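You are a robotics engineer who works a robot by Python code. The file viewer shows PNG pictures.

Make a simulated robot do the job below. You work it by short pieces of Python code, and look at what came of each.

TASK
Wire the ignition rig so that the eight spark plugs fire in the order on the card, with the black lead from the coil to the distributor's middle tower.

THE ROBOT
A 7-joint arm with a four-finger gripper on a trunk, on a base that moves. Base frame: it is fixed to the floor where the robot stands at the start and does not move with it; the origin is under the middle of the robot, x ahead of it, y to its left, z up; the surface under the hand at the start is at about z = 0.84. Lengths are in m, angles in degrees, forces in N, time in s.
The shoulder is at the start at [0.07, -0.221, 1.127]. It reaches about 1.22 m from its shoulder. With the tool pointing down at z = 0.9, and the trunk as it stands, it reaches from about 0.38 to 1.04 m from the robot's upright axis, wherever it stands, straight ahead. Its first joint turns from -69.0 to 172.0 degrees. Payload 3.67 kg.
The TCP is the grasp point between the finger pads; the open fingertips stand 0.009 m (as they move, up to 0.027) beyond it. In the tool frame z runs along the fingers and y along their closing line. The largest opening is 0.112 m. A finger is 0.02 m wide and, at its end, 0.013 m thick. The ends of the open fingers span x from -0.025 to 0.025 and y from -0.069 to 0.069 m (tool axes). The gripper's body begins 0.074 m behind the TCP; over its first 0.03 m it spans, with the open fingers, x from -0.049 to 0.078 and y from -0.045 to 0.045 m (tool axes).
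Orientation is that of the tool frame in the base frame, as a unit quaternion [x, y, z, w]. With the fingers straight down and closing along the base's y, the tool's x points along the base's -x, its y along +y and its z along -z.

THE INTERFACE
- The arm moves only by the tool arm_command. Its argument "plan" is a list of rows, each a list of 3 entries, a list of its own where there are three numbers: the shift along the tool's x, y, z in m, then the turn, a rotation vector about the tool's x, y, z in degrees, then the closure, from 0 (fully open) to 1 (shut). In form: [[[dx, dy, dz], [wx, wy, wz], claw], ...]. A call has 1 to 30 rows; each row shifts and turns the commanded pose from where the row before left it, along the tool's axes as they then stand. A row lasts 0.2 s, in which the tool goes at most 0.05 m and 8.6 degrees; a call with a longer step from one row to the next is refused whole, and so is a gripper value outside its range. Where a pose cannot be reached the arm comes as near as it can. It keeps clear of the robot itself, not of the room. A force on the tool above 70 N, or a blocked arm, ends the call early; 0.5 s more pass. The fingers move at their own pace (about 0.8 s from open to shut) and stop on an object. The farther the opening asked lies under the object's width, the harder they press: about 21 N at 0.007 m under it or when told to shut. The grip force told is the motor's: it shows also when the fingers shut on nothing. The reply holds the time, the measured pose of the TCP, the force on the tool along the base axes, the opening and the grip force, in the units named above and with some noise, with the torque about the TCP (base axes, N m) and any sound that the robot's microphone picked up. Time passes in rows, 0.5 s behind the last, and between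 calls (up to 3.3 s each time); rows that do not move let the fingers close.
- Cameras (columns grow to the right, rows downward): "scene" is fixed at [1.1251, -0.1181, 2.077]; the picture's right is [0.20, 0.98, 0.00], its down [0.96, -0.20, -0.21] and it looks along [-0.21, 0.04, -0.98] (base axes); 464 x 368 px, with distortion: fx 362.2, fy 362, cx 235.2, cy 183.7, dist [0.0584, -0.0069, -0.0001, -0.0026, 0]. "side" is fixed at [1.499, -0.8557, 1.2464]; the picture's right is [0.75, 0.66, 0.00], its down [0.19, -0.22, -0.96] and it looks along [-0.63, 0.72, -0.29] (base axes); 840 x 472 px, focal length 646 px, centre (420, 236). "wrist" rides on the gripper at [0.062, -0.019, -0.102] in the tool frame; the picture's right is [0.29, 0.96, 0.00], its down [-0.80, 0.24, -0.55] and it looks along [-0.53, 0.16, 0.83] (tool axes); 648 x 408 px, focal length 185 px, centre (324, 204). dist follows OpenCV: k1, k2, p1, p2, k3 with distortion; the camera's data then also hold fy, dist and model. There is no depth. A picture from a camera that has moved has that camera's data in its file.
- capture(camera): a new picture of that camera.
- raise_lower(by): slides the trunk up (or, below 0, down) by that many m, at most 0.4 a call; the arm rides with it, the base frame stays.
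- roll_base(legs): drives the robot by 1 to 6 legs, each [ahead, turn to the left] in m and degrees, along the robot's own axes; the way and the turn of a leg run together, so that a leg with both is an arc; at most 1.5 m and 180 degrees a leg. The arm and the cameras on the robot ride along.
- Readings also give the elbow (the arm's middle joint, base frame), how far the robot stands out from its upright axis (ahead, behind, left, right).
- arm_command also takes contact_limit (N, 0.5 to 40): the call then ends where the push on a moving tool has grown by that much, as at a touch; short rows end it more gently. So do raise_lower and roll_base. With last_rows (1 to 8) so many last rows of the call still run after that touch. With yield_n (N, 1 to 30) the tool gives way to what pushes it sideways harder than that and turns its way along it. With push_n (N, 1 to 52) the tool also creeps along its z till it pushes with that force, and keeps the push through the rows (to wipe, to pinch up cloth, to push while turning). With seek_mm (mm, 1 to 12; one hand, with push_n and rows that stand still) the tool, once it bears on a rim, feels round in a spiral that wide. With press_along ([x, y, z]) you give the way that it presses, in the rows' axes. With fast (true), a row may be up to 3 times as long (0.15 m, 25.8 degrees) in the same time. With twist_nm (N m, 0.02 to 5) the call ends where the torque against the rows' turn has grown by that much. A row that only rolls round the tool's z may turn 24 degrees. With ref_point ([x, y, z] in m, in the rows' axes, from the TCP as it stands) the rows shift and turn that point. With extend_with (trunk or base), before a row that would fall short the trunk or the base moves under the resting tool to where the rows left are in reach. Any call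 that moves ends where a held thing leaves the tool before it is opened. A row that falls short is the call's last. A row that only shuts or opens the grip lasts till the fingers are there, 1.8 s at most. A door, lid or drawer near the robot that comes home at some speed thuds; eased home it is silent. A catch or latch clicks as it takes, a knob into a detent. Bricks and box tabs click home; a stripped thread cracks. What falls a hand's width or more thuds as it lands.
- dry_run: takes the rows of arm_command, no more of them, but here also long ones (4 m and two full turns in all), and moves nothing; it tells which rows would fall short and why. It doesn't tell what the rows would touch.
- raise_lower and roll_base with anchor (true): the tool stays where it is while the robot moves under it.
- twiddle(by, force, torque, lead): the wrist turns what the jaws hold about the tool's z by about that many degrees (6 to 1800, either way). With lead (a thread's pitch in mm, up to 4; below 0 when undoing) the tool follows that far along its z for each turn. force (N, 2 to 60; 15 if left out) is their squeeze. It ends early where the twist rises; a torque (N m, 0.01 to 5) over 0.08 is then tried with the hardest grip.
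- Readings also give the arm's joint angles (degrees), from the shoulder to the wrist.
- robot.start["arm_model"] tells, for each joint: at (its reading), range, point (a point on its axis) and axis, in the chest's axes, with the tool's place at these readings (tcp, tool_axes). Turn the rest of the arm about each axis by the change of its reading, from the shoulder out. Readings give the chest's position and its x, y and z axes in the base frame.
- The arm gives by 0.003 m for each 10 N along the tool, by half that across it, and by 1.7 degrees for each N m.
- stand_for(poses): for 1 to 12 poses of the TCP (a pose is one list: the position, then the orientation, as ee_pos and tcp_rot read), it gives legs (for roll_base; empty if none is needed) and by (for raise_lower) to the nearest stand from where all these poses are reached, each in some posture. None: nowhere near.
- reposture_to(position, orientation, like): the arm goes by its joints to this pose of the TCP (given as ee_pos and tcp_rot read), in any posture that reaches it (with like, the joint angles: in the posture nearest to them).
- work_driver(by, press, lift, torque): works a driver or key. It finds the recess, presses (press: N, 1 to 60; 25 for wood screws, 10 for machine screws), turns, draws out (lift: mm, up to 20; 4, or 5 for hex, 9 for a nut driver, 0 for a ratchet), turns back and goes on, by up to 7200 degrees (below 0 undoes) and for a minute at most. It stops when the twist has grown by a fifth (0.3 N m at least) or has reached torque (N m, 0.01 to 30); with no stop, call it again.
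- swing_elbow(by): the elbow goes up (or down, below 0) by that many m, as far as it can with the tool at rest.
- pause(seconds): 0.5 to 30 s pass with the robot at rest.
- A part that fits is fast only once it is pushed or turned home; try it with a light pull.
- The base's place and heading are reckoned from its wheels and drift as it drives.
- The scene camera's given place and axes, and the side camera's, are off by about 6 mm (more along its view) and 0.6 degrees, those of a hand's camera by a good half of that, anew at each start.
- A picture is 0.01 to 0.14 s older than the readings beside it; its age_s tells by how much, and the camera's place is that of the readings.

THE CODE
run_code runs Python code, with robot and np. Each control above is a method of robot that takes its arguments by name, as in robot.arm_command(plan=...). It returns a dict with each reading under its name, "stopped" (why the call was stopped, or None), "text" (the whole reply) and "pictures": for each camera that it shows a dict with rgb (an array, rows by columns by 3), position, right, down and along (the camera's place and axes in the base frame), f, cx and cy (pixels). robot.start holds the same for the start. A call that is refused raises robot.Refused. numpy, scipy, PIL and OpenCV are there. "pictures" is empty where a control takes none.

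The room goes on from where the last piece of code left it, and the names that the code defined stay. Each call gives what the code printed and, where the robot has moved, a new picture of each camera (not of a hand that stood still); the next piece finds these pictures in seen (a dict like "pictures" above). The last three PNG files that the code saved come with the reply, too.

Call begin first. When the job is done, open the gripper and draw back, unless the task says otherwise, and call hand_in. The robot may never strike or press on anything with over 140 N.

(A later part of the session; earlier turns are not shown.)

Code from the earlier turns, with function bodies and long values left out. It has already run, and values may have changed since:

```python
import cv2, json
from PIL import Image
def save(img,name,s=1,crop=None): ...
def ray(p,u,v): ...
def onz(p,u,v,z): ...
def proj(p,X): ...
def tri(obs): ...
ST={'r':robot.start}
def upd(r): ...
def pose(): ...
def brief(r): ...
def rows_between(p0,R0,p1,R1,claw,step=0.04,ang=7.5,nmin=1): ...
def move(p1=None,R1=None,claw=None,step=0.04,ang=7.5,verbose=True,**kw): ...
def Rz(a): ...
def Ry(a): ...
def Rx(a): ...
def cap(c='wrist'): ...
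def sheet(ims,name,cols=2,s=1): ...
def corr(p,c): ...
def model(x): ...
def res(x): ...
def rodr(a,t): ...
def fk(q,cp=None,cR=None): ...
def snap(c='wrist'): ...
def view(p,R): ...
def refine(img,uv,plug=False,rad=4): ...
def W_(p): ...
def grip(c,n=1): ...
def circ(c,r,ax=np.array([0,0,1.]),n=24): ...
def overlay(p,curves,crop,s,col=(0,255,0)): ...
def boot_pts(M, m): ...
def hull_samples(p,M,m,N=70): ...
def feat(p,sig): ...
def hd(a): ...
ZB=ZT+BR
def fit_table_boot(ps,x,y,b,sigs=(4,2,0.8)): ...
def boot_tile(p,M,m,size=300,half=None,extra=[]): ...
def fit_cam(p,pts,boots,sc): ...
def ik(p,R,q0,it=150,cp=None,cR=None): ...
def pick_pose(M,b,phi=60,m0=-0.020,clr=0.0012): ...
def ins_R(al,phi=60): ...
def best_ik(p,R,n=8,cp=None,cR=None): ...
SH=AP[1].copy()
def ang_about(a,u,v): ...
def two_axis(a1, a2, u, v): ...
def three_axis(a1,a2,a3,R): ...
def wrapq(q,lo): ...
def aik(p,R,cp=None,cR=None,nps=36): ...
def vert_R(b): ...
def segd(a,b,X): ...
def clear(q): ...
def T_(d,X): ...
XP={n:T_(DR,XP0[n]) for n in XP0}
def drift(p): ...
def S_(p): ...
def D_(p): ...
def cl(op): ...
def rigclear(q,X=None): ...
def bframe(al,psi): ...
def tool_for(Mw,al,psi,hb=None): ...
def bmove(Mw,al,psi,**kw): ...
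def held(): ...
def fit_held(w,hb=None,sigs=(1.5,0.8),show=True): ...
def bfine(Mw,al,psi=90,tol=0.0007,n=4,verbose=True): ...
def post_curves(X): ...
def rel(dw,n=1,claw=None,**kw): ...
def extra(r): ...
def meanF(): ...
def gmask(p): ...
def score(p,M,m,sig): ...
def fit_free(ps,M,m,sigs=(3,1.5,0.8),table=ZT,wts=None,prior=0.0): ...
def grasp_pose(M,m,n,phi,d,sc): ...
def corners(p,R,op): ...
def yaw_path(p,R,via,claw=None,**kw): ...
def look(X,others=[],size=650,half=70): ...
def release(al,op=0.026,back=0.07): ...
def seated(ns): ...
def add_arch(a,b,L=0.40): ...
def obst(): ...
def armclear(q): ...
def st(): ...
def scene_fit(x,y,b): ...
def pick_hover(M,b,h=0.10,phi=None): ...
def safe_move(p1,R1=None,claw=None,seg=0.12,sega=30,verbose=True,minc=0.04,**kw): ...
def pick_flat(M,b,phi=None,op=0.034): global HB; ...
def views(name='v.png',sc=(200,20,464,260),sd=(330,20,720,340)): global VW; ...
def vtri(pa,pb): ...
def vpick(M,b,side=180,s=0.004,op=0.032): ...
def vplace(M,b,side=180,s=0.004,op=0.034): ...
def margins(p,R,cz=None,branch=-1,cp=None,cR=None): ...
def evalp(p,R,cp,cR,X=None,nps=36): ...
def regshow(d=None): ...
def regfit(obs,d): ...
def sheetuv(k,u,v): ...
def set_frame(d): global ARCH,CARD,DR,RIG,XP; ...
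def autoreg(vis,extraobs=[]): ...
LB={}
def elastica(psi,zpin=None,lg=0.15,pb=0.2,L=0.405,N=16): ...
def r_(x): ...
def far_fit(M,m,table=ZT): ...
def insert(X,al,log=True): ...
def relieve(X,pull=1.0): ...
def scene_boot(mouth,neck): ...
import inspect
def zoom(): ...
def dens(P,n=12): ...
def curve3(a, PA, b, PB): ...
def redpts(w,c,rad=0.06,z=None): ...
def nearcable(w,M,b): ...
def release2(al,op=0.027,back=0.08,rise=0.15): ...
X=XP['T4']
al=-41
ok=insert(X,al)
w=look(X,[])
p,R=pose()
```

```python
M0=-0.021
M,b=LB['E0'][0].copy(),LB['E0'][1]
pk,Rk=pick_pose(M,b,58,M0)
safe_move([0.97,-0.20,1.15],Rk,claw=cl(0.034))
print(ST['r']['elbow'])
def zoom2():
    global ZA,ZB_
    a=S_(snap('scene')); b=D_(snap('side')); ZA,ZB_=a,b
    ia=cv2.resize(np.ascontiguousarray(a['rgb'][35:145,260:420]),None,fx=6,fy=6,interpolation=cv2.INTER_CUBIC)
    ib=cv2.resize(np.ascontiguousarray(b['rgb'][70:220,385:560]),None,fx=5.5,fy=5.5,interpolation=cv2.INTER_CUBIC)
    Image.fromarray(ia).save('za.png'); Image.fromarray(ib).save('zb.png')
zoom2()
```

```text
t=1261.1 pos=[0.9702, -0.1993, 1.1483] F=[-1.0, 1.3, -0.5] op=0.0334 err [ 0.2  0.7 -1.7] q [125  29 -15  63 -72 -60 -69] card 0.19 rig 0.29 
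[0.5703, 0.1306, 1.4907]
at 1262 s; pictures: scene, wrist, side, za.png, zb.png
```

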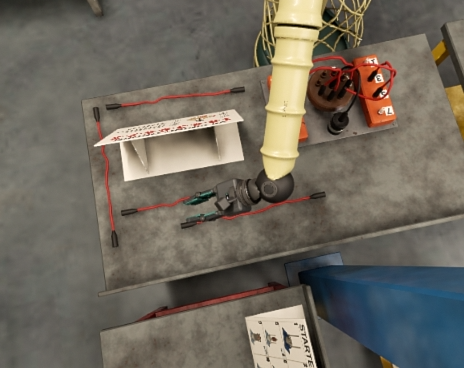

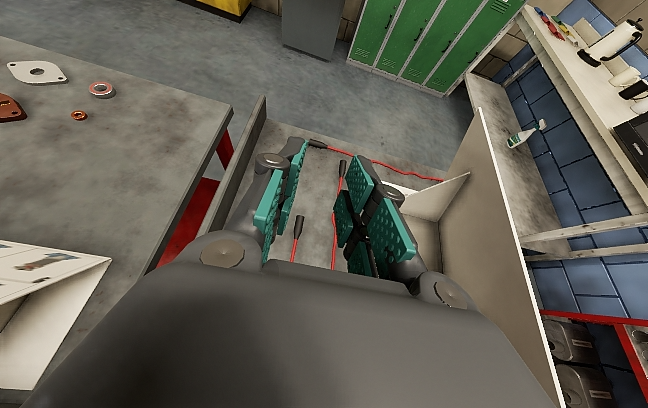

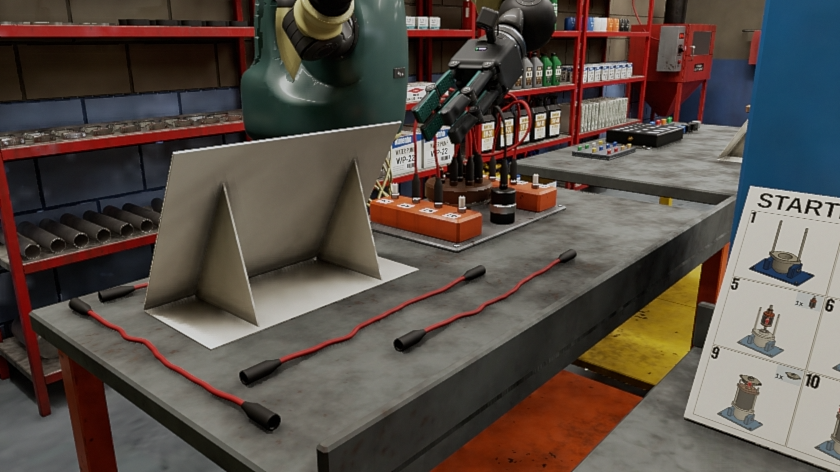

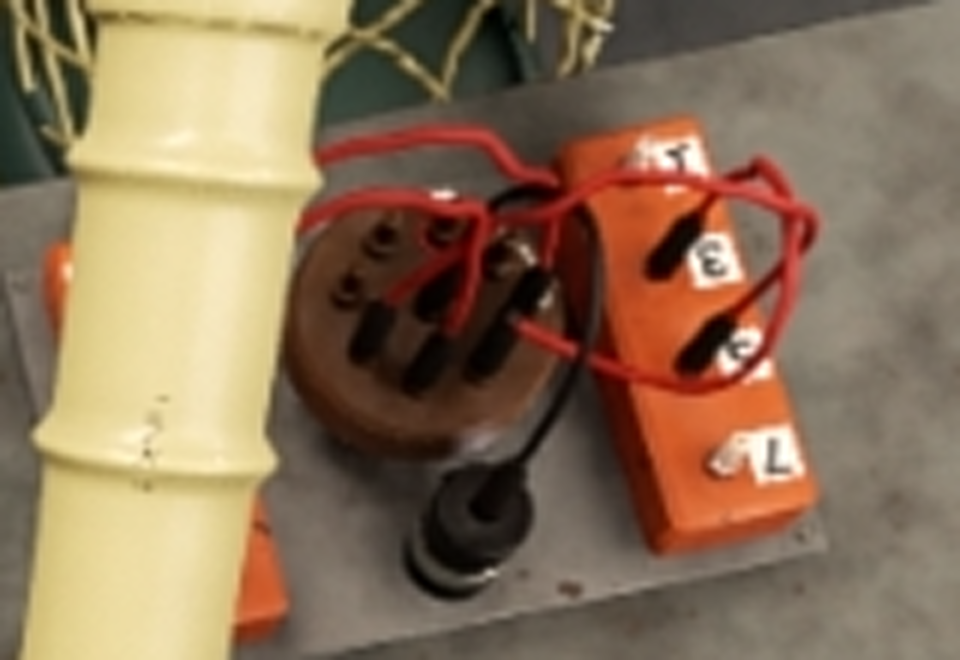

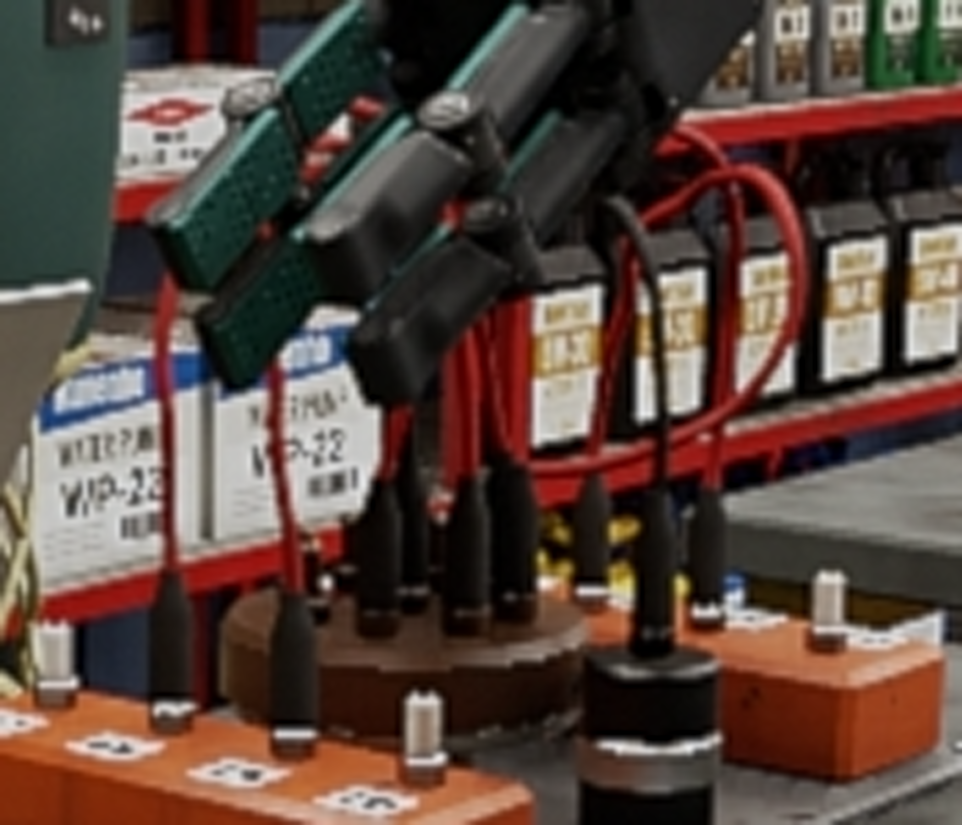

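```python
add_arch('P6','T4')
HBT={'M':np.array([0.0045,0.0,0.040]),'m':np.array([0.778,0,0.628])}
r=ST['r']; print({k:r[k] for k in r if 'chest' in k or 'base' in k or 'stands' in k or 'out' in k})
cp0=np.array(r['chest position']); 
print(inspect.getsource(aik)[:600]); print(SH)
cR0=Rz(11).as_matrix()
for back in [0,0.06,0.12,0.18]:
  for cz in [1.27,1.38]:
    cp=cp0-hd(11)*back; cp[2]=cz; o=[]
    for n,a_ in [('T1',122),('T6',-128),('T7',-157),('T0',157)]:
        p,R=tool_for(XP[n]-[0,0,0.02],a_,90,HBT); e=evalp(p,R,cp,cR0); o.append((n,None if e is None else (round(e[1]),round(e[2],2))))
    for nm,(M_,b_) in {'pk90':([0.97,0.36,ZB],90),'pk-60':([1.0,0.39,ZB],-60)}.items():
        p,R=pick_pose(M_,b_,39,-0.031); e=evalp(p,R,cp,cR0); o.append((nm,None if e is None else (round(e[1]),round(e[2],2))))
    print(back,cz,o)
```

```text
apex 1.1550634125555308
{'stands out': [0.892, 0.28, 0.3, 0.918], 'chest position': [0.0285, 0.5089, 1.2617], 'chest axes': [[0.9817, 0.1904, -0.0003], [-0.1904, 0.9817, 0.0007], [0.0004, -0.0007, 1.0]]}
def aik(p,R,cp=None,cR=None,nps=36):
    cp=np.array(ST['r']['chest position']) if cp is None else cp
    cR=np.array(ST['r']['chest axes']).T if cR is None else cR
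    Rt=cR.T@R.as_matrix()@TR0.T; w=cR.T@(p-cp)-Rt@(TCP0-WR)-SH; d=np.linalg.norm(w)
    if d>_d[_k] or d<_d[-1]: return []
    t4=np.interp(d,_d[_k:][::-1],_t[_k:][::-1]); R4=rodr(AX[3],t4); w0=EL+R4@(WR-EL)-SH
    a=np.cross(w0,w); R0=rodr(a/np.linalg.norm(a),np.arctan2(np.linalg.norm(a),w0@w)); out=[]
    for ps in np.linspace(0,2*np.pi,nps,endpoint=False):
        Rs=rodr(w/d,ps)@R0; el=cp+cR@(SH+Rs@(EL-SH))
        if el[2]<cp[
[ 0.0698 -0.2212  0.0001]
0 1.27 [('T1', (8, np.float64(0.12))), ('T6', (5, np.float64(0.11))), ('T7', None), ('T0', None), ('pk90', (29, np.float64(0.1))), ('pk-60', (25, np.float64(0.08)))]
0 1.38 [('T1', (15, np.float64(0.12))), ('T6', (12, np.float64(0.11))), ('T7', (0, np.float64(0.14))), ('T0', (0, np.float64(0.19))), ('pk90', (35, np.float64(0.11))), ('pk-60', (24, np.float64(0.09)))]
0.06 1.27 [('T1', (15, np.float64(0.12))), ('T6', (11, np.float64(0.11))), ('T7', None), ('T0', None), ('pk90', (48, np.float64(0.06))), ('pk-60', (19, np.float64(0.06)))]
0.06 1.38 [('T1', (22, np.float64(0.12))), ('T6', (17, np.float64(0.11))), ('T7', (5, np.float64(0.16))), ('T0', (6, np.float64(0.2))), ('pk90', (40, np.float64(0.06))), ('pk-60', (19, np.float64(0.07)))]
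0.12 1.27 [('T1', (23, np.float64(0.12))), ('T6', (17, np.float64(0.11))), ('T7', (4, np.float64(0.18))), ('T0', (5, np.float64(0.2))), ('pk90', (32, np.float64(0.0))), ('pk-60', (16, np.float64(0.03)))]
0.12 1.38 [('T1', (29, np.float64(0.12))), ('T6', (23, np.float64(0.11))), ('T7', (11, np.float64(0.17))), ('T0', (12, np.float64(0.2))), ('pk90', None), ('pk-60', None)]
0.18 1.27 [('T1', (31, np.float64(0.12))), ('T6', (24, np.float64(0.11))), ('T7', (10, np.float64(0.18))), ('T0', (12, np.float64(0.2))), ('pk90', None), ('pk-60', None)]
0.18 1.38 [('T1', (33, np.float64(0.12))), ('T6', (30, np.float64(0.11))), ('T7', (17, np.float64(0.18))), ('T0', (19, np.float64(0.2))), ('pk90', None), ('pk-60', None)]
at 1262 s; pictures: none, as the robot has not moved
```

```python
M,b=LB['E0'][0].copy(),LB['E0'][1]
pk,Rk=pick_pose(M,b,58,M0)
for cz in [1.26,1.32,1.38]:
    cp=cp0.copy(); cp[2]=cz; print(cz,evalp(pk,Rk,cp,cR0,nps=72))
M,b=pick_hover(M,b,0.10)
```

```text
1.26 (np.float64(0.688161141872602), np.float64(44.12041874924908), np.float64(0.04128966851235612), array([ 91.3922,  21.9895, -37.4406,  46.1204, -32.5524, -40.1016, -73.5312]))
1.32 (np.float64(0.21378032283158738), np.float64(36.900464930824214), np.float64(0.012826819369895243), array([ 88.2894,  31.4629, -11.3879,  38.9005, -62.9444, -48.6635, -63.6159]))
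1.38 None
t=1265.5 pos=[0.9678, -0.2621, 0.9767] F=[-1.6, -0.3, 0.1] op=0.0334 err [ 2.9  0.3 -0.6] q [108  34 -11  52 -74 -53 -65] card 0.07 rig 0.17 
hover fit [ 0.9658 -0.2901  0.8505] -89.9 0.74
at pick: q [ 97.  34.  -8.  47. -73. -50. -61.] e 0.0 card 0.009 rig 0.115
at 1266 s; pictures: scene, wrist, side, a.png
```

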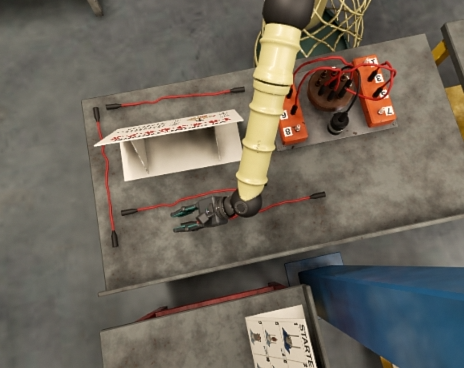

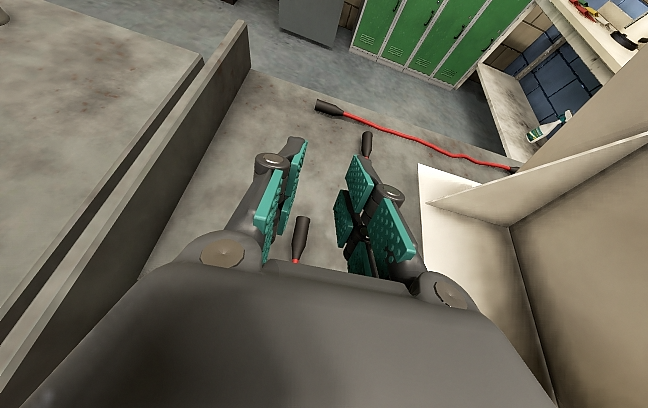

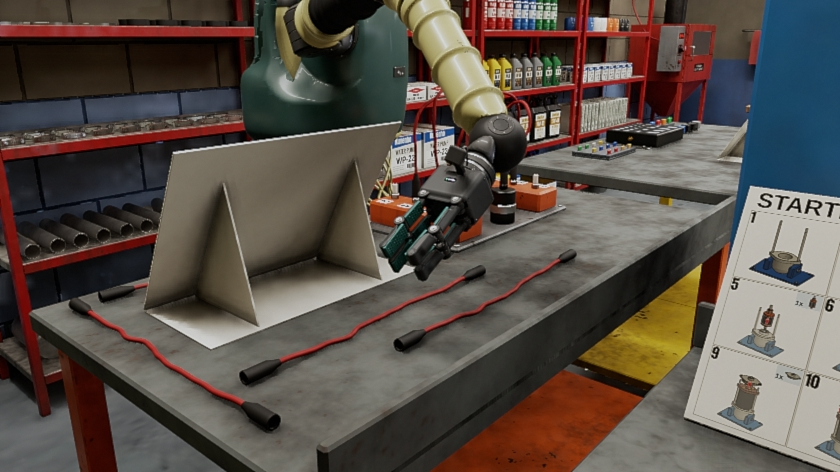

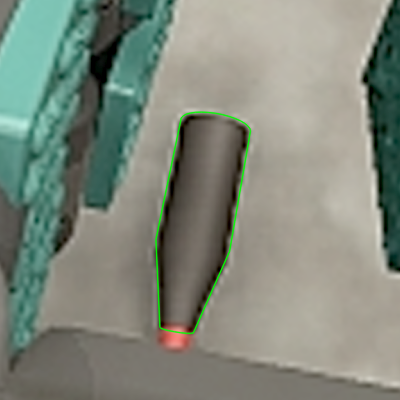

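```python
p,R=pose(); safe_move(p+[0,0.10,0.06],R)
safe_move([0.97,0.10,1.04],vert_R(-85),claw=cl(0.032))
a=S_(snap('scene'))
M,b=scene_boot((325.5,194.3),(310,197.3))
```

```text
t=1267.7 pos=[0.9663, -0.161, 1.0374] F=[0.5, -0.3, -1.2] op=0.0334 err [-1.2  0.7  0.6] q [118  27 -13  66 -74 -57 -59] card 0.14 rig 0.18 
t=1272.2 pos=[0.9708, 0.0994, 1.0379] F=[-0.9, 0.4, 0.6] op=0.0316 err [ 0.8 -0.6 -2.1] q [126  41  17  71 -45 -61 -84] card 0.2 rig 0.22 
scene [0.9742 0.2101 0.8505] 93.6 0.39
at 1273 s; pictures: scene, wrist, side
```

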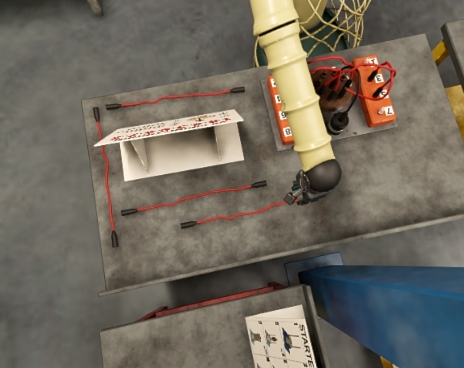

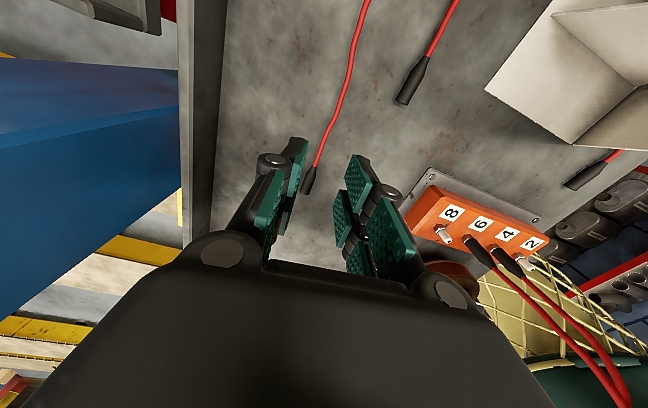

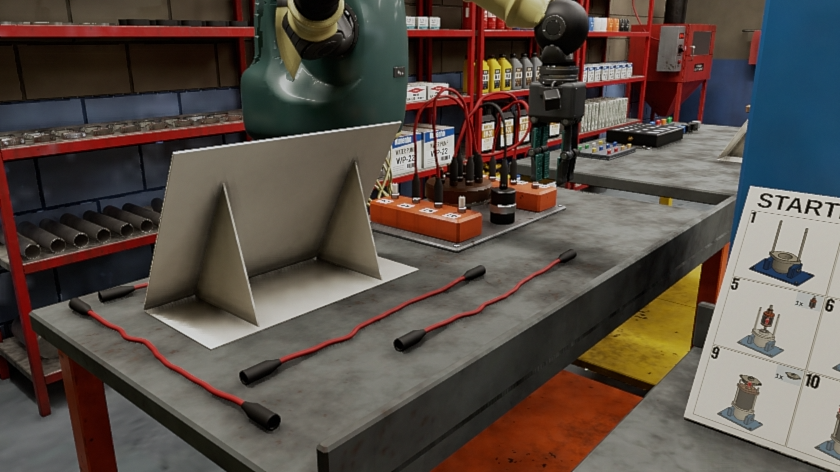

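```python
w=W_(snap()); M,b,sc=fit_table_boot([w],0.970,0.212,92); print(M,b,sc)
vpick(M,b)
safe_move([0.985,0.39,0.895],vert_R(-87),step=0.015)
M,b=vplace([0.985,0.395,ZB],93)
```

```text
[0.9639 0.2111 0.8505] 89.91789484336019 0.5778952881929571
t=1276.4 pos=[0.9658, 0.21, 0.919] F=[0.2, 0.8, 0.1] op=0.0316 err [ 1.9  2.9 -0.3] q [116  34  19  74 -43 -50 -71] card 0.19 rig 0.14 
[0.9624 0.2103 0.8505] 90.00069540459974 0.690377400926641
t=1279.5 pos=[0.9639, 0.2044, 0.8692] F=[-0.7, -0.3, 1.2] T=[0.02, 0.0, 0.01] op=0.0316 gf=0.1 stop=None err [ 1.5 -1.9 -0.1] 0.3
t=1280.2 pos=[0.964, 0.2047, 0.8689] F=[-0.2, 0.3, 0.0] T=[0.01, 0.02, 0.0] op=0.0183 gf=21.4 stop=None
t=1281.0 pos=[0.963, 0.2042, 0.893] F=[-0.4, 0.3, -0.3] op=0.0183 err [-1.  -0.5 -0.9] q [115  34  18  74 -43 -48 -71] card 0.18 rig 0.12 
t=1285.3 pos=[0.9838, 0.3883, 0.895] F=[-0.9, -0.8, -0.2] op=0.0183 err [-1.2 -1.7  0. ] q [111  21  24  70 -41 -50 -64] card 0.3 rig 0.13 
t=1286.6 pos=[0.9849, 0.3912, 0.8875] F=[-0.3, 0.4, -0.2] op=0.0183 err [-0.3  0.2 -0.5] q [110  21  24  70 -40 -50 -64] card 0.3 rig 0.13 
t=1288.5 pos=[0.9866, 0.3903, 0.8702] F=[0.4, 0.3, -0.7] T=[0.0, -0.01, -0.04] op=0.0183 gf=21.1 stop=None err [ 1.4 -0.7  2.2] 0.29
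t=1289.3 pos=[0.9867, 0.3908, 0.8702] F=[0.0, 0.5, -0.3] T=[0.0, 0.02, -0.01] op=0.0337 gf=0.0 stop=None
t=1291.6 pos=[0.9849, 0.3908, 0.9475] F=[0.1, 1.0, -1.0] op=0.0337 err [-0.3 -0.2 -2.5] q [115  21  24  72 -39 -52 -65] card 0.32 rig 0.16 
[0.9844 0.3972 0.8505] 91.15554280217884 0.7644276017425206
at 1292 s; pictures: scene, wrist, side, a.png, b.png
```

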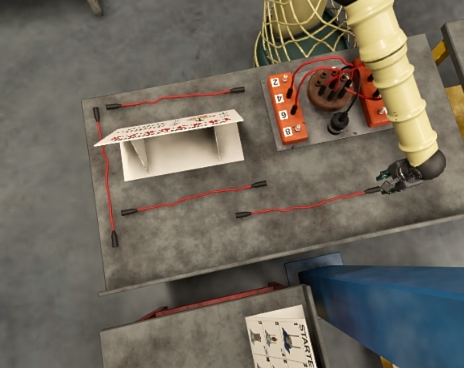

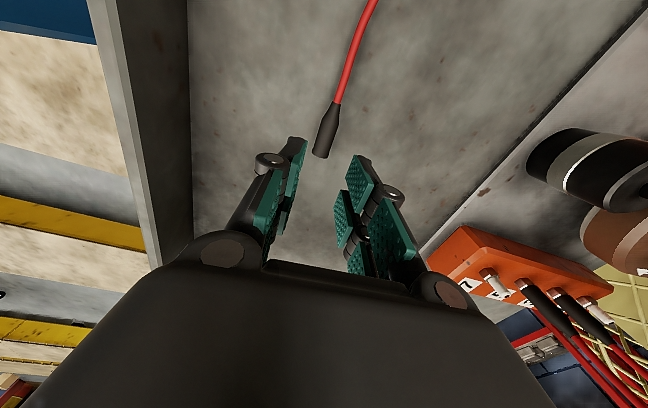

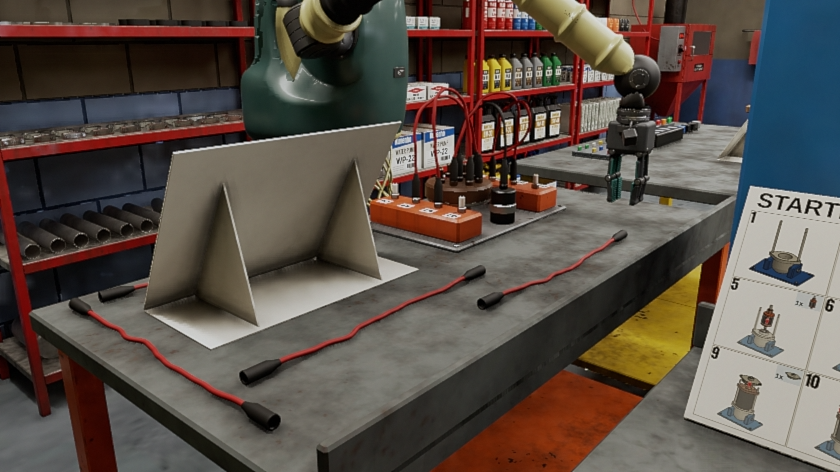

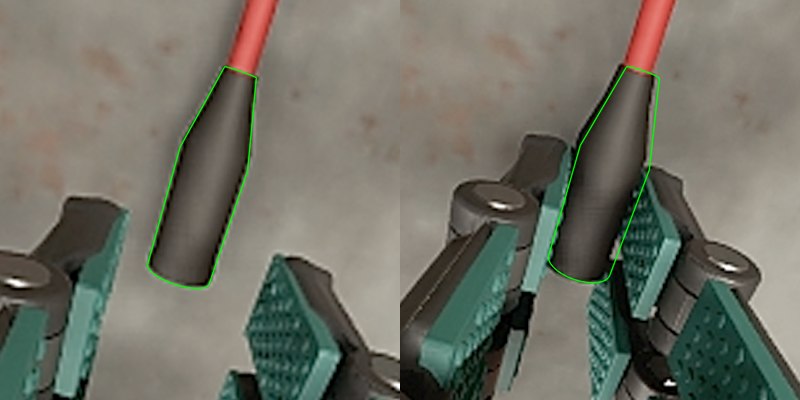

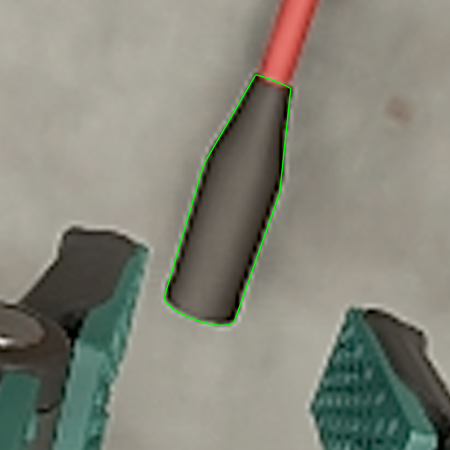

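```python
M,b=scene_boot((235.5,215.5),(251,213))
M0=-0.021
pk,Rk=pick_pose(M,b,58,M0)
safe_move([0.98,0.15,1.04],Rk)
M,b=pick_hover(M,b,0.10)
b3=pick_flat(M,b,58,op=0.032); print(b3, held())
```

```text
scene [ 0.9701 -0.1053  0.8505] -95.4 0.64
t=1295.7 pos=[0.978, 0.1503, 1.0369] F=[-0.6, -0.6, -0.1] op=0.0337 err [-2.   0.3 -3.1] q [116   7  -6  70 -59 -72 -50] card 0.29 rig 0.18 
t=1298.4 pos=[0.9754, -0.0799, 0.9793] F=[0.2, -0.9, -0.4] op=0.0337 err [ 2.5 -4.5  2. ] q [111  20 -13  63 -65 -61 -55] card 0.17 rig 0.13 
hover fit [ 0.9713 -0.1047  0.8505] -93.0 0.7
at pick: q [102.  20. -12.  59. -66. -57. -51.] e 0.0001 card 0.147 rig 0.067
t=1300.3 pos=[0.9692, -0.0734, 0.9033] F=[-0.5, -0.3, 0.2] op=0.032 err [-3.7  1.2 -0. ] q [104  19 -12  62 -66 -57 -51] card 0.15 rig 0.08 
[ 0.9703 -0.1045  0.8505] -93.1 0.65
t=1302.0 pos=[0.9727, -0.0732, 0.887] F=[1.0, 0.1, 0.2] T=[0.0, 0.01, -0.01] op=0.032 gf=0.1 stop=None err [0.8 1.3 1.4] 0.26
t=1303.5 pos=[0.9727, -0.0733, 0.8775] F=[-0.3, -0.2, 0.3] T=[0.01, -0.01, -0.01] op=0.032 gf=0.1 stop=None err [ 0.8  1.2 -0.1] 0.13
corner 1.4
in tool [-0.0062  0.0005  0.0408] [0.5301 0.0067 0.8479] 0.56
t=1304.8 pos=[0.9721, -0.0732, 0.8775] F=[-0.9, -0.8, 1.5] T=[-0.03, 0.02, 0.01] op=0.018 gf=20.6 stop=None
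{'M': array([-0.0063,  0.0003,  0.0409]), 'm': array([0.529 , 0.    , 0.8486])}
t=1306.6 pos=[0.973, -0.0726, 0.9352] F=[0.1, -1.1, -1.0] op=0.018 err [ 1.   0.6 -2.3] q [108  19 -13  64 -66 -58 -52] card 0.16 rig 0.1 
held fit [-1.9482 -0.0604 -0.3609 -1.8922 -1.1648] [-0.0089 -0.0003  0.041 ] [ 0.5006 -0.0203  0.8654] 0.48
-93.46428407125072 (array([ 0.9714, -0.1043,  0.9086]), array([-0.0544, -0.9985,  0.    ]))
at 1307 s; pictures: scene, wrist, side, a.png
```

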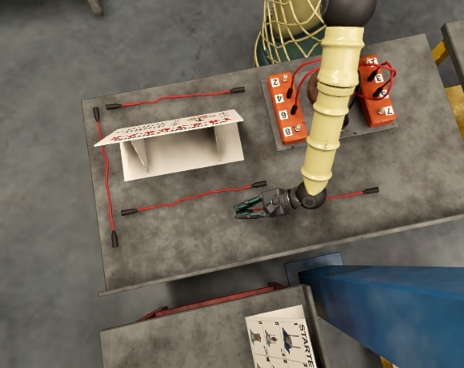

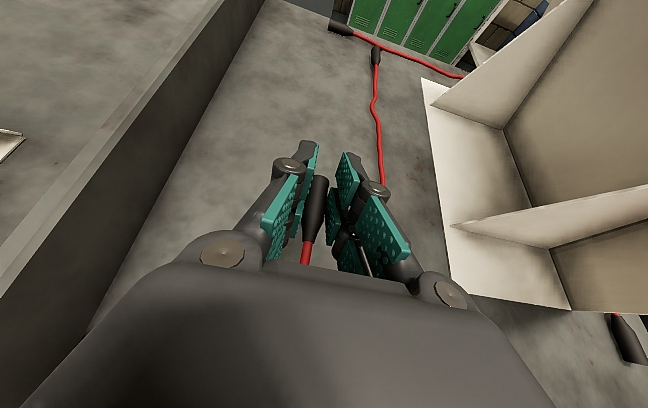

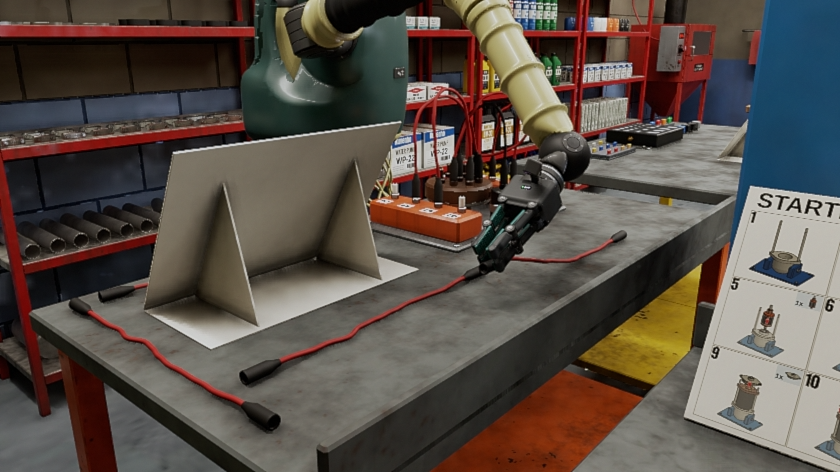

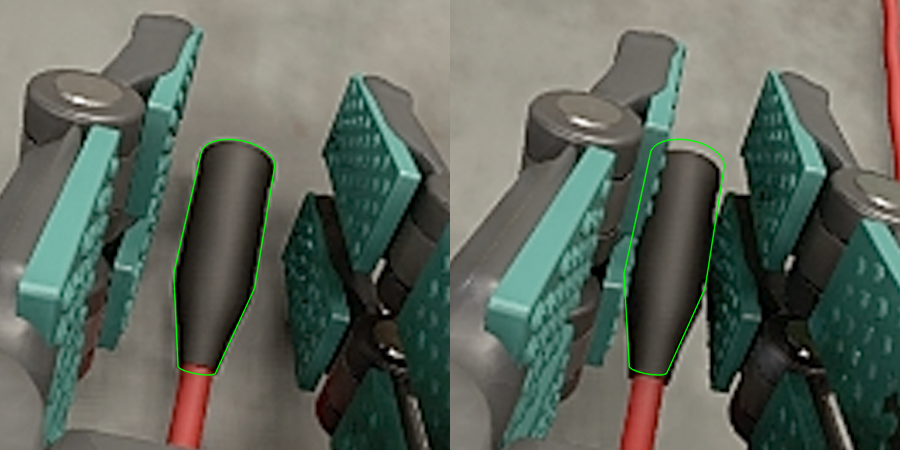

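```python
HB={'M':np.array([-0.0085,0.0,0.0403]),'m':np.array([0.51,0,0.86])}
X=XP['P8']; al=-45
p,R=tool_for(X-[0,0,0.023],al,90); q,e,pts=ik(p,R,ST['r']['joint angles']); print(np.round(q),round(clear(q),3),round(armclear(q),3))
bmove([0.96,-0.01,1.01],-90,40,step=0.025)
bmove([0.91,0.08,1.04],-72,75,step=0.02)
bmove([0.83,0.12,1.01],-52,88,step=0.02)
bmove([0.765,0.14,0.975],al,90,step=0.015)
p,R=tool_for(X+[0,0,0.009],al,90); move(p,R,step=0.008,contact_limit=3.5)
bfine(X+[0,0,0.009],al)
w=look(X,[]); Mf,mf=fit_held(w); print(meanF(),clear(ST['r']['joint angles']))
views('v.png',sc=(200,20,464,260),sd=(330,0,700,320))
```

```text
[ 127.   58.   19.   92.  -37.  -68. -125.] 0.038 0.097
t=1310.1 pos=[0.957, -0.0062, 1.049] F=[-0.5, 0.1, -1.3] op=0.018 err [-3.  -1.5 -1.8] q [129  35   2  72 -52 -58 -77] card 0.16 rig 0.23 
t=1313.0 pos=[0.9143, 0.0645, 1.0745] F=[-0.2, -0.6, -0.7] op=0.018 err [-1.6  2.6 -2. ] q [ 131   51   19   73  -36  -70 -105] card 0.14 rig 0.26 
t=1314.6 pos=[0.8478, 0.0977, 1.0431] F=[0.7, 0.3, -0.3] op=0.018 err [ 1.3 -1.2  1.8] q [ 128   56   23   77  -33  -79 -123] card 0.1 rig 0.21 
t=1318.3 pos=[0.7841, 0.1203, 1.0038] F=[0.6, -0.1, -1.3] op=0.018 err [-0.6  0.  -1.5] q [ 133   31  -13   87    2  -67 -155] card 0.07 rig 0.14 
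t=1320.7 pos=[0.7549, 0.1412, 0.9737] F=[0.7, -0.8, 0.5] T=[-0.04, 0.01, -0.01] op=0.018 gf=20.8 stop=None err [ 0.2 -2.   0.1] 0.25
fine 2 [-0.2 -0.4 -0.9] [-0.0002 -0.0071 -0.9998]
held fit [-1.158   1.1116  0.5328 -3.9978 -1.2387] [-0.0112  0.0006  0.0417] [ 0.4488 -0.0216  0.8934] 0.34
[ 0.05 -0.11 -0.24] 0.06983025896165546
at 1326 s; pictures: scene, wrist, side, a.png, v.png
```

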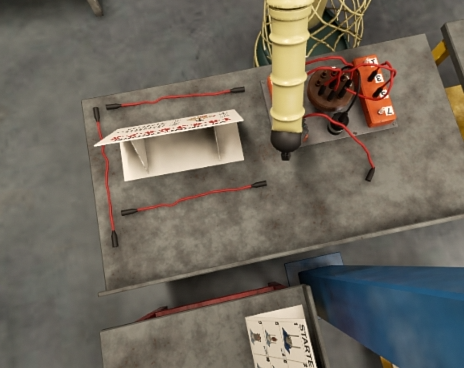

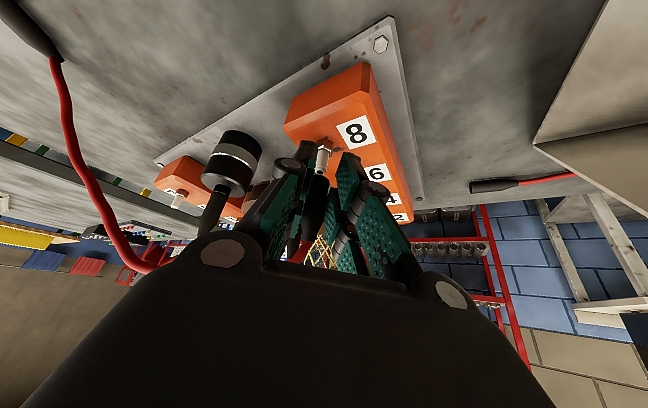

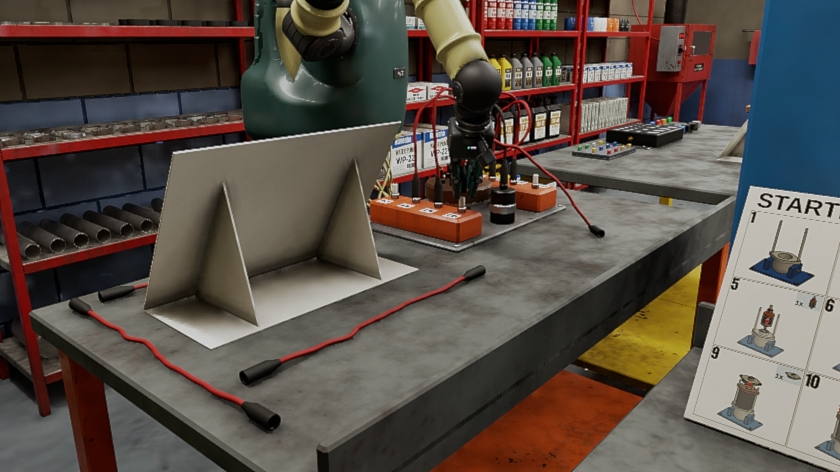

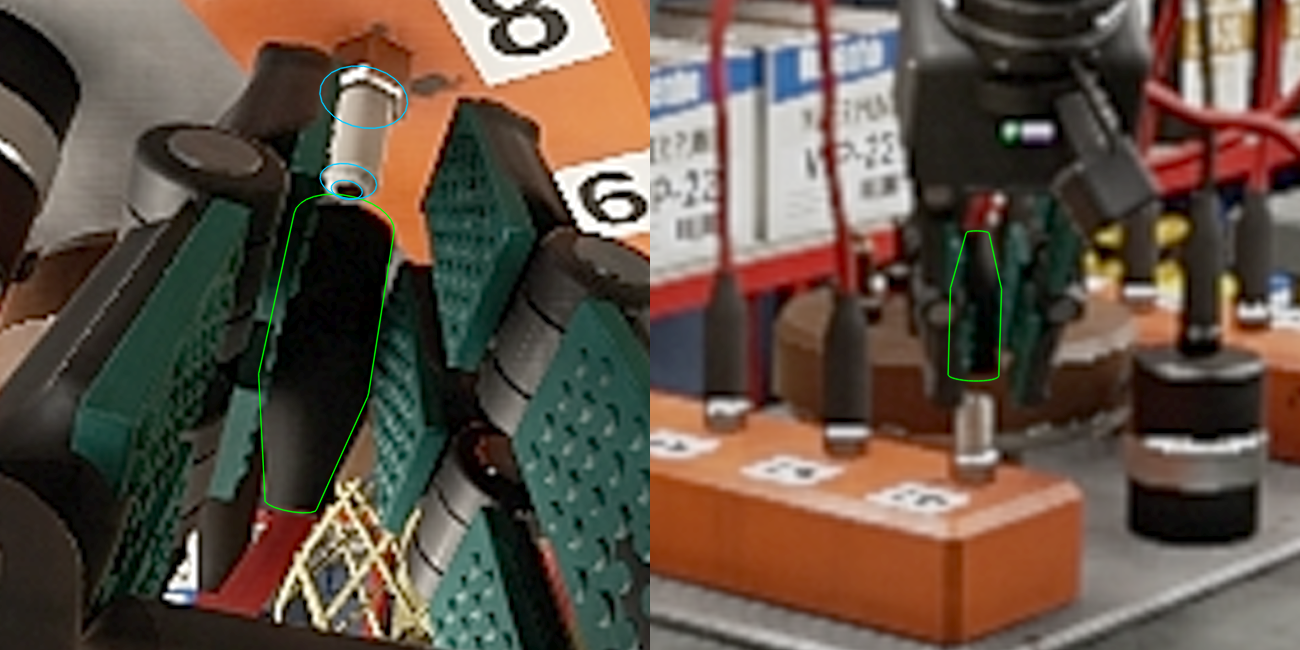

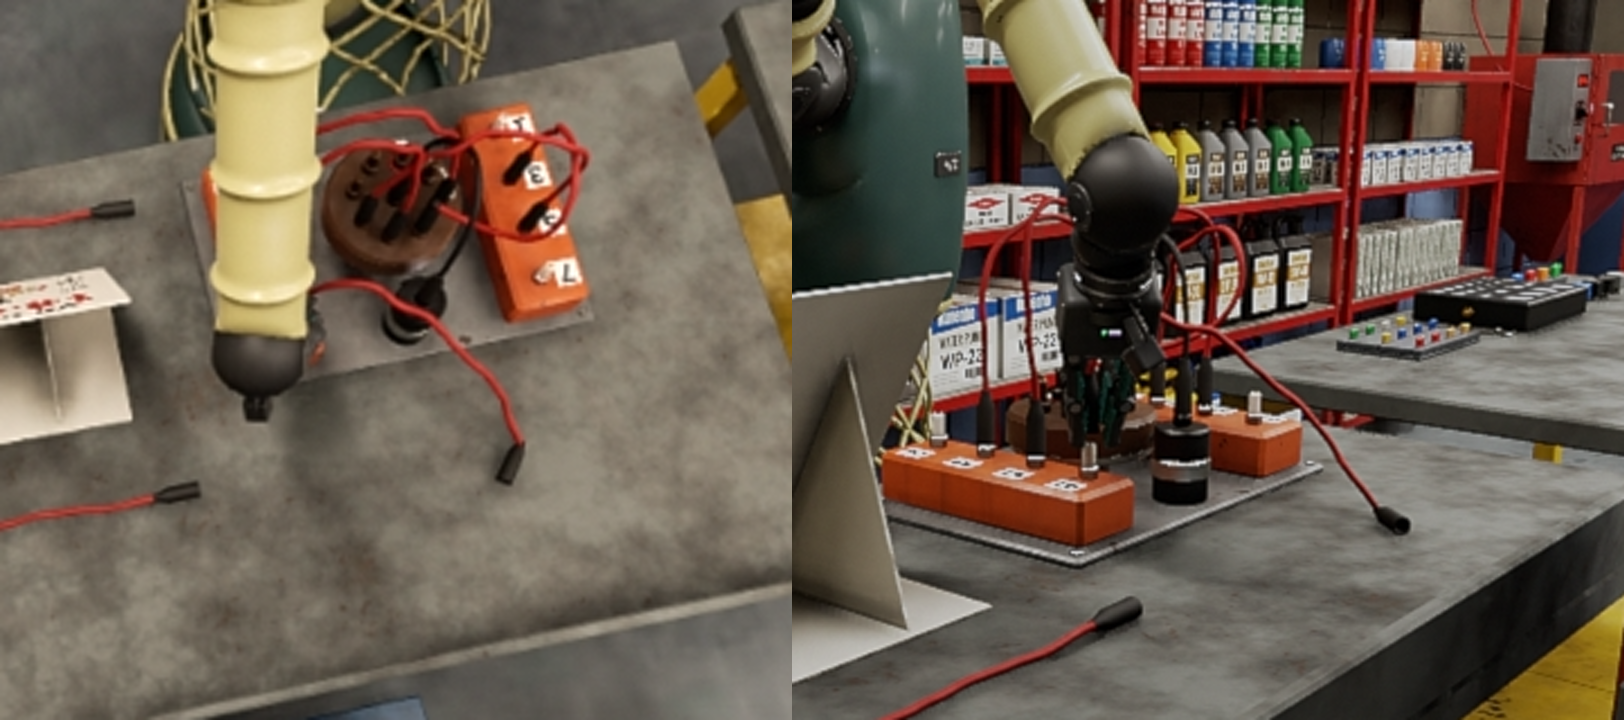

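```python
HB={'M':np.array([-0.0092,0.0005,0.0404]),'m':np.array([0.49,0,0.8717])}
bfine(X+[0,0,0.006],al)
ok=insert(X,al)
if ok: relieve(X)
w=look(X,[]); print(clear(ST['r']['joint angles']))
```

```text
fine 3 [-0.4  0.3  0.4] [ 0.0028 -0.0035 -1.    ]
[-1.3  1.3  3.4] [-0.2 -0.4  0.3] 0.018
[0.  0.9 0.1] [ 0.4 -0.3 -0.3] 0.018
[ 0.4  1.  -3. ] [-1.1 -0.3  2.2] 0.018
[-0.5  0.8 -4. ] [-2.9  0.9  6.8] 0.018
[-0.1  0.5 -6.7] [-4.   1.5  1.3] 0.018
[-0.7  0.6 -9.5] [-0.6  2.3  1.8] 0.0185
[ -1.    1.6 -11.7] [-1.6  1.4  2.8] 0.0185
[ -1.9  -0.3 -15.4] [-1.6  1.   2.8] 0.0185
[ -0.9   1.  -16.3] [-1.4  0.5  5.4] 0.0185
[ -0.3   0.9 -18.2] [-0.1 -2.6  8.7] 0.0185
[ -1.2   0.9 -18.1] [ 0.1 -1.  12.2] 0.0185
[ -1.6   1.2 -21.6] [-1.4  0.2  9.2] 0.0185
[ -1.1   1.4 -23.6] [ 0.6 -0.9 10. ] 0.0185 heard: snap
[ -1.1   1.4 -23.8] [ 0.2 -0.9 12.8] 0.0185
[ -1.3   0.9 -23.1] [-0.6 -1.  18.1] 0.0185
snapped True ['heard: snap']
pull [ 2.7  3.  -3.3] depth 23.0 []
0.06538126430918956
at 1354 s; pictures: scene, wrist, side, a.png
```

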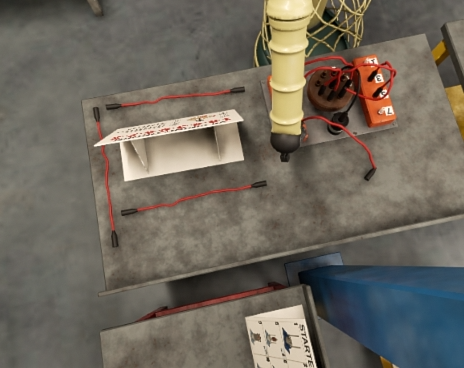

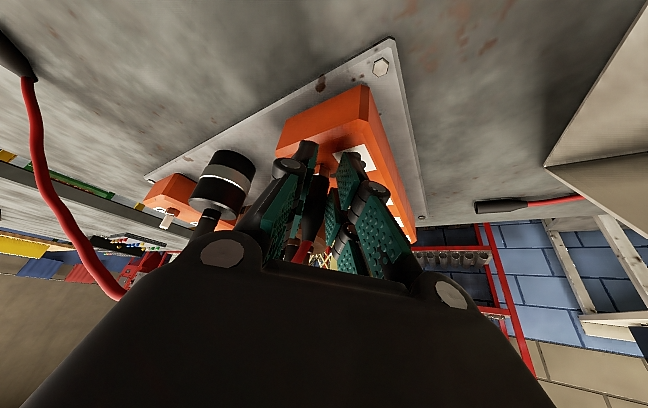

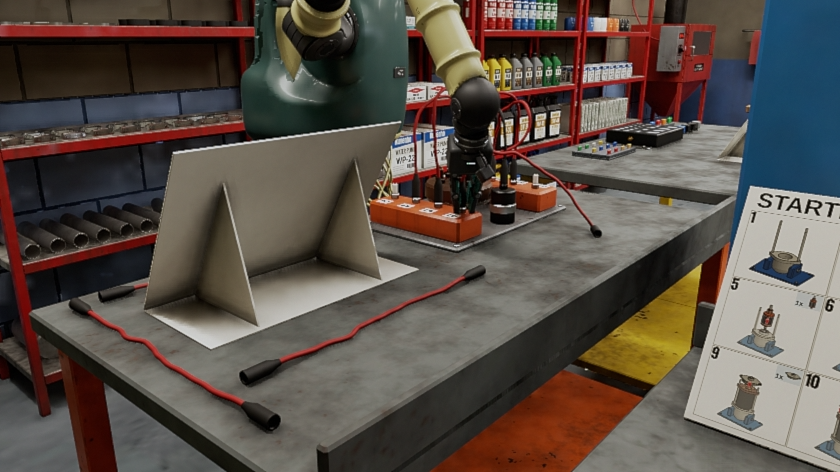

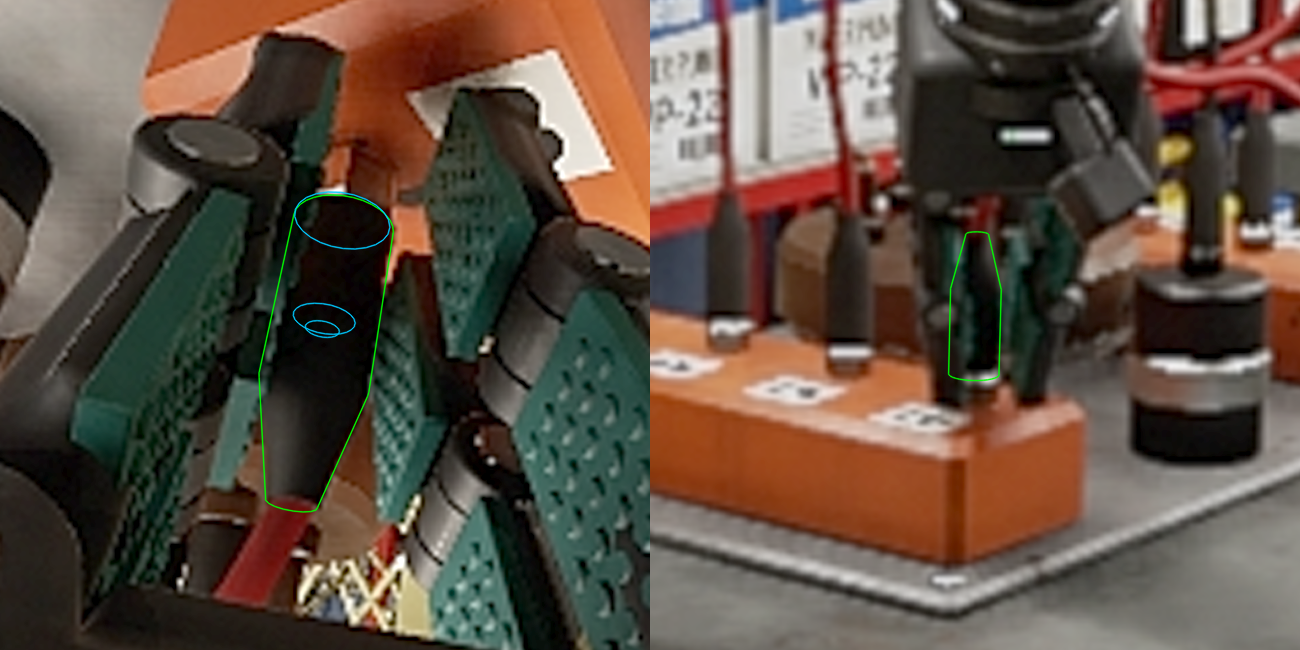

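```python
p,R=pose()
grip(cl(0.026),2)
for d in [hd(al)*0.014+[0,0,0.016], hd(al)*0.032+[0,0,0.048]]:
    r=move(p+d,R,step=0.006,contact_limit=3.5)
    if r['stopped']: raise RuntimeError(r['text'])
seated(['P8'])
safe_move(p+hd(-25)*0.11+[0,0,0.11],R,step=0.012,contact_limit=3)
M,b=scene_boot((366,180),(375,168))
print('neck dist',np.linalg.norm((M-hd(b)*0.05-XP['P8'])[:2]))
safe_move([0.96,0.17,1.09],vert_R(-100),claw=cl(0.032))
safe_move([1.0,0.28,1.06],vert_R(-165))
safe_move([M[0],M[1],1.0],vert_R(b+180))
zoom2()
```

```text
t=1354.8 pos=[0.7536, 0.1438, 0.9415] F=[-0.6, 0.7, 0.4] T=[0.01, 0.0, 0.04] op=0.0255 gf=0.1 stop=None
t=1356.2 pos=[0.7611, 0.1343, 0.9591] F=[0.5, -0.5, -0.4] T=[0.01, 0.02, 0.0] op=0.0255 gf=0.0 stop=None err [-2.3 -0.1  0.9] 0.25
t=1358.0 pos=[0.7779, 0.1214, 0.9913] F=[-0.9, -0.3, 0.3] T=[-0.02, -0.04, 0.02] op=0.0255 gf=0.1 stop=None err [ 1.8 -0.3  1.1] 0.28
t=1363.4 pos=[0.8542, 0.0989, 1.0503] F=[0.4, 0.2, -0.3] op=0.0255 err [ 1.   1.1 -1.9] q [ 131   30  -11   75    2  -75 -154] card 0.11 rig 0.22 
scene [0.9458 0.3624 0.8505] -52.3 0.62
neck dist 0.2994242009267935
t=1367.1 pos=[0.9607, 0.1679, 1.0904] F=[0.0, 0.1, -0.3] op=0.0316 err [ 0.7 -2.1  0.4] q [ 129    7  -25   76   18  -55 -100] card 0.24 rig 0.24 
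t=1370.4 pos=[0.9991, 0.2807, 1.0604] F=[-0.1, 0.0, -0.5] op=0.0316 err [-0.9  0.7  0.4] q [119  -6 -34  70  38 -61 -38] card 0.34 rig 0.24 
t=1374.1 pos=[0.9464, 0.3636, 1.0008] F=[0.1, -0.2, 0.0] op=0.0316 err [0.6 1.2 0.8] q [120 -13 -30  81  41 -53  29] card 0.37 rig 0.18
at 1375 s; pictures: scene, wrist, side, s.png, za.png, zb.png
```

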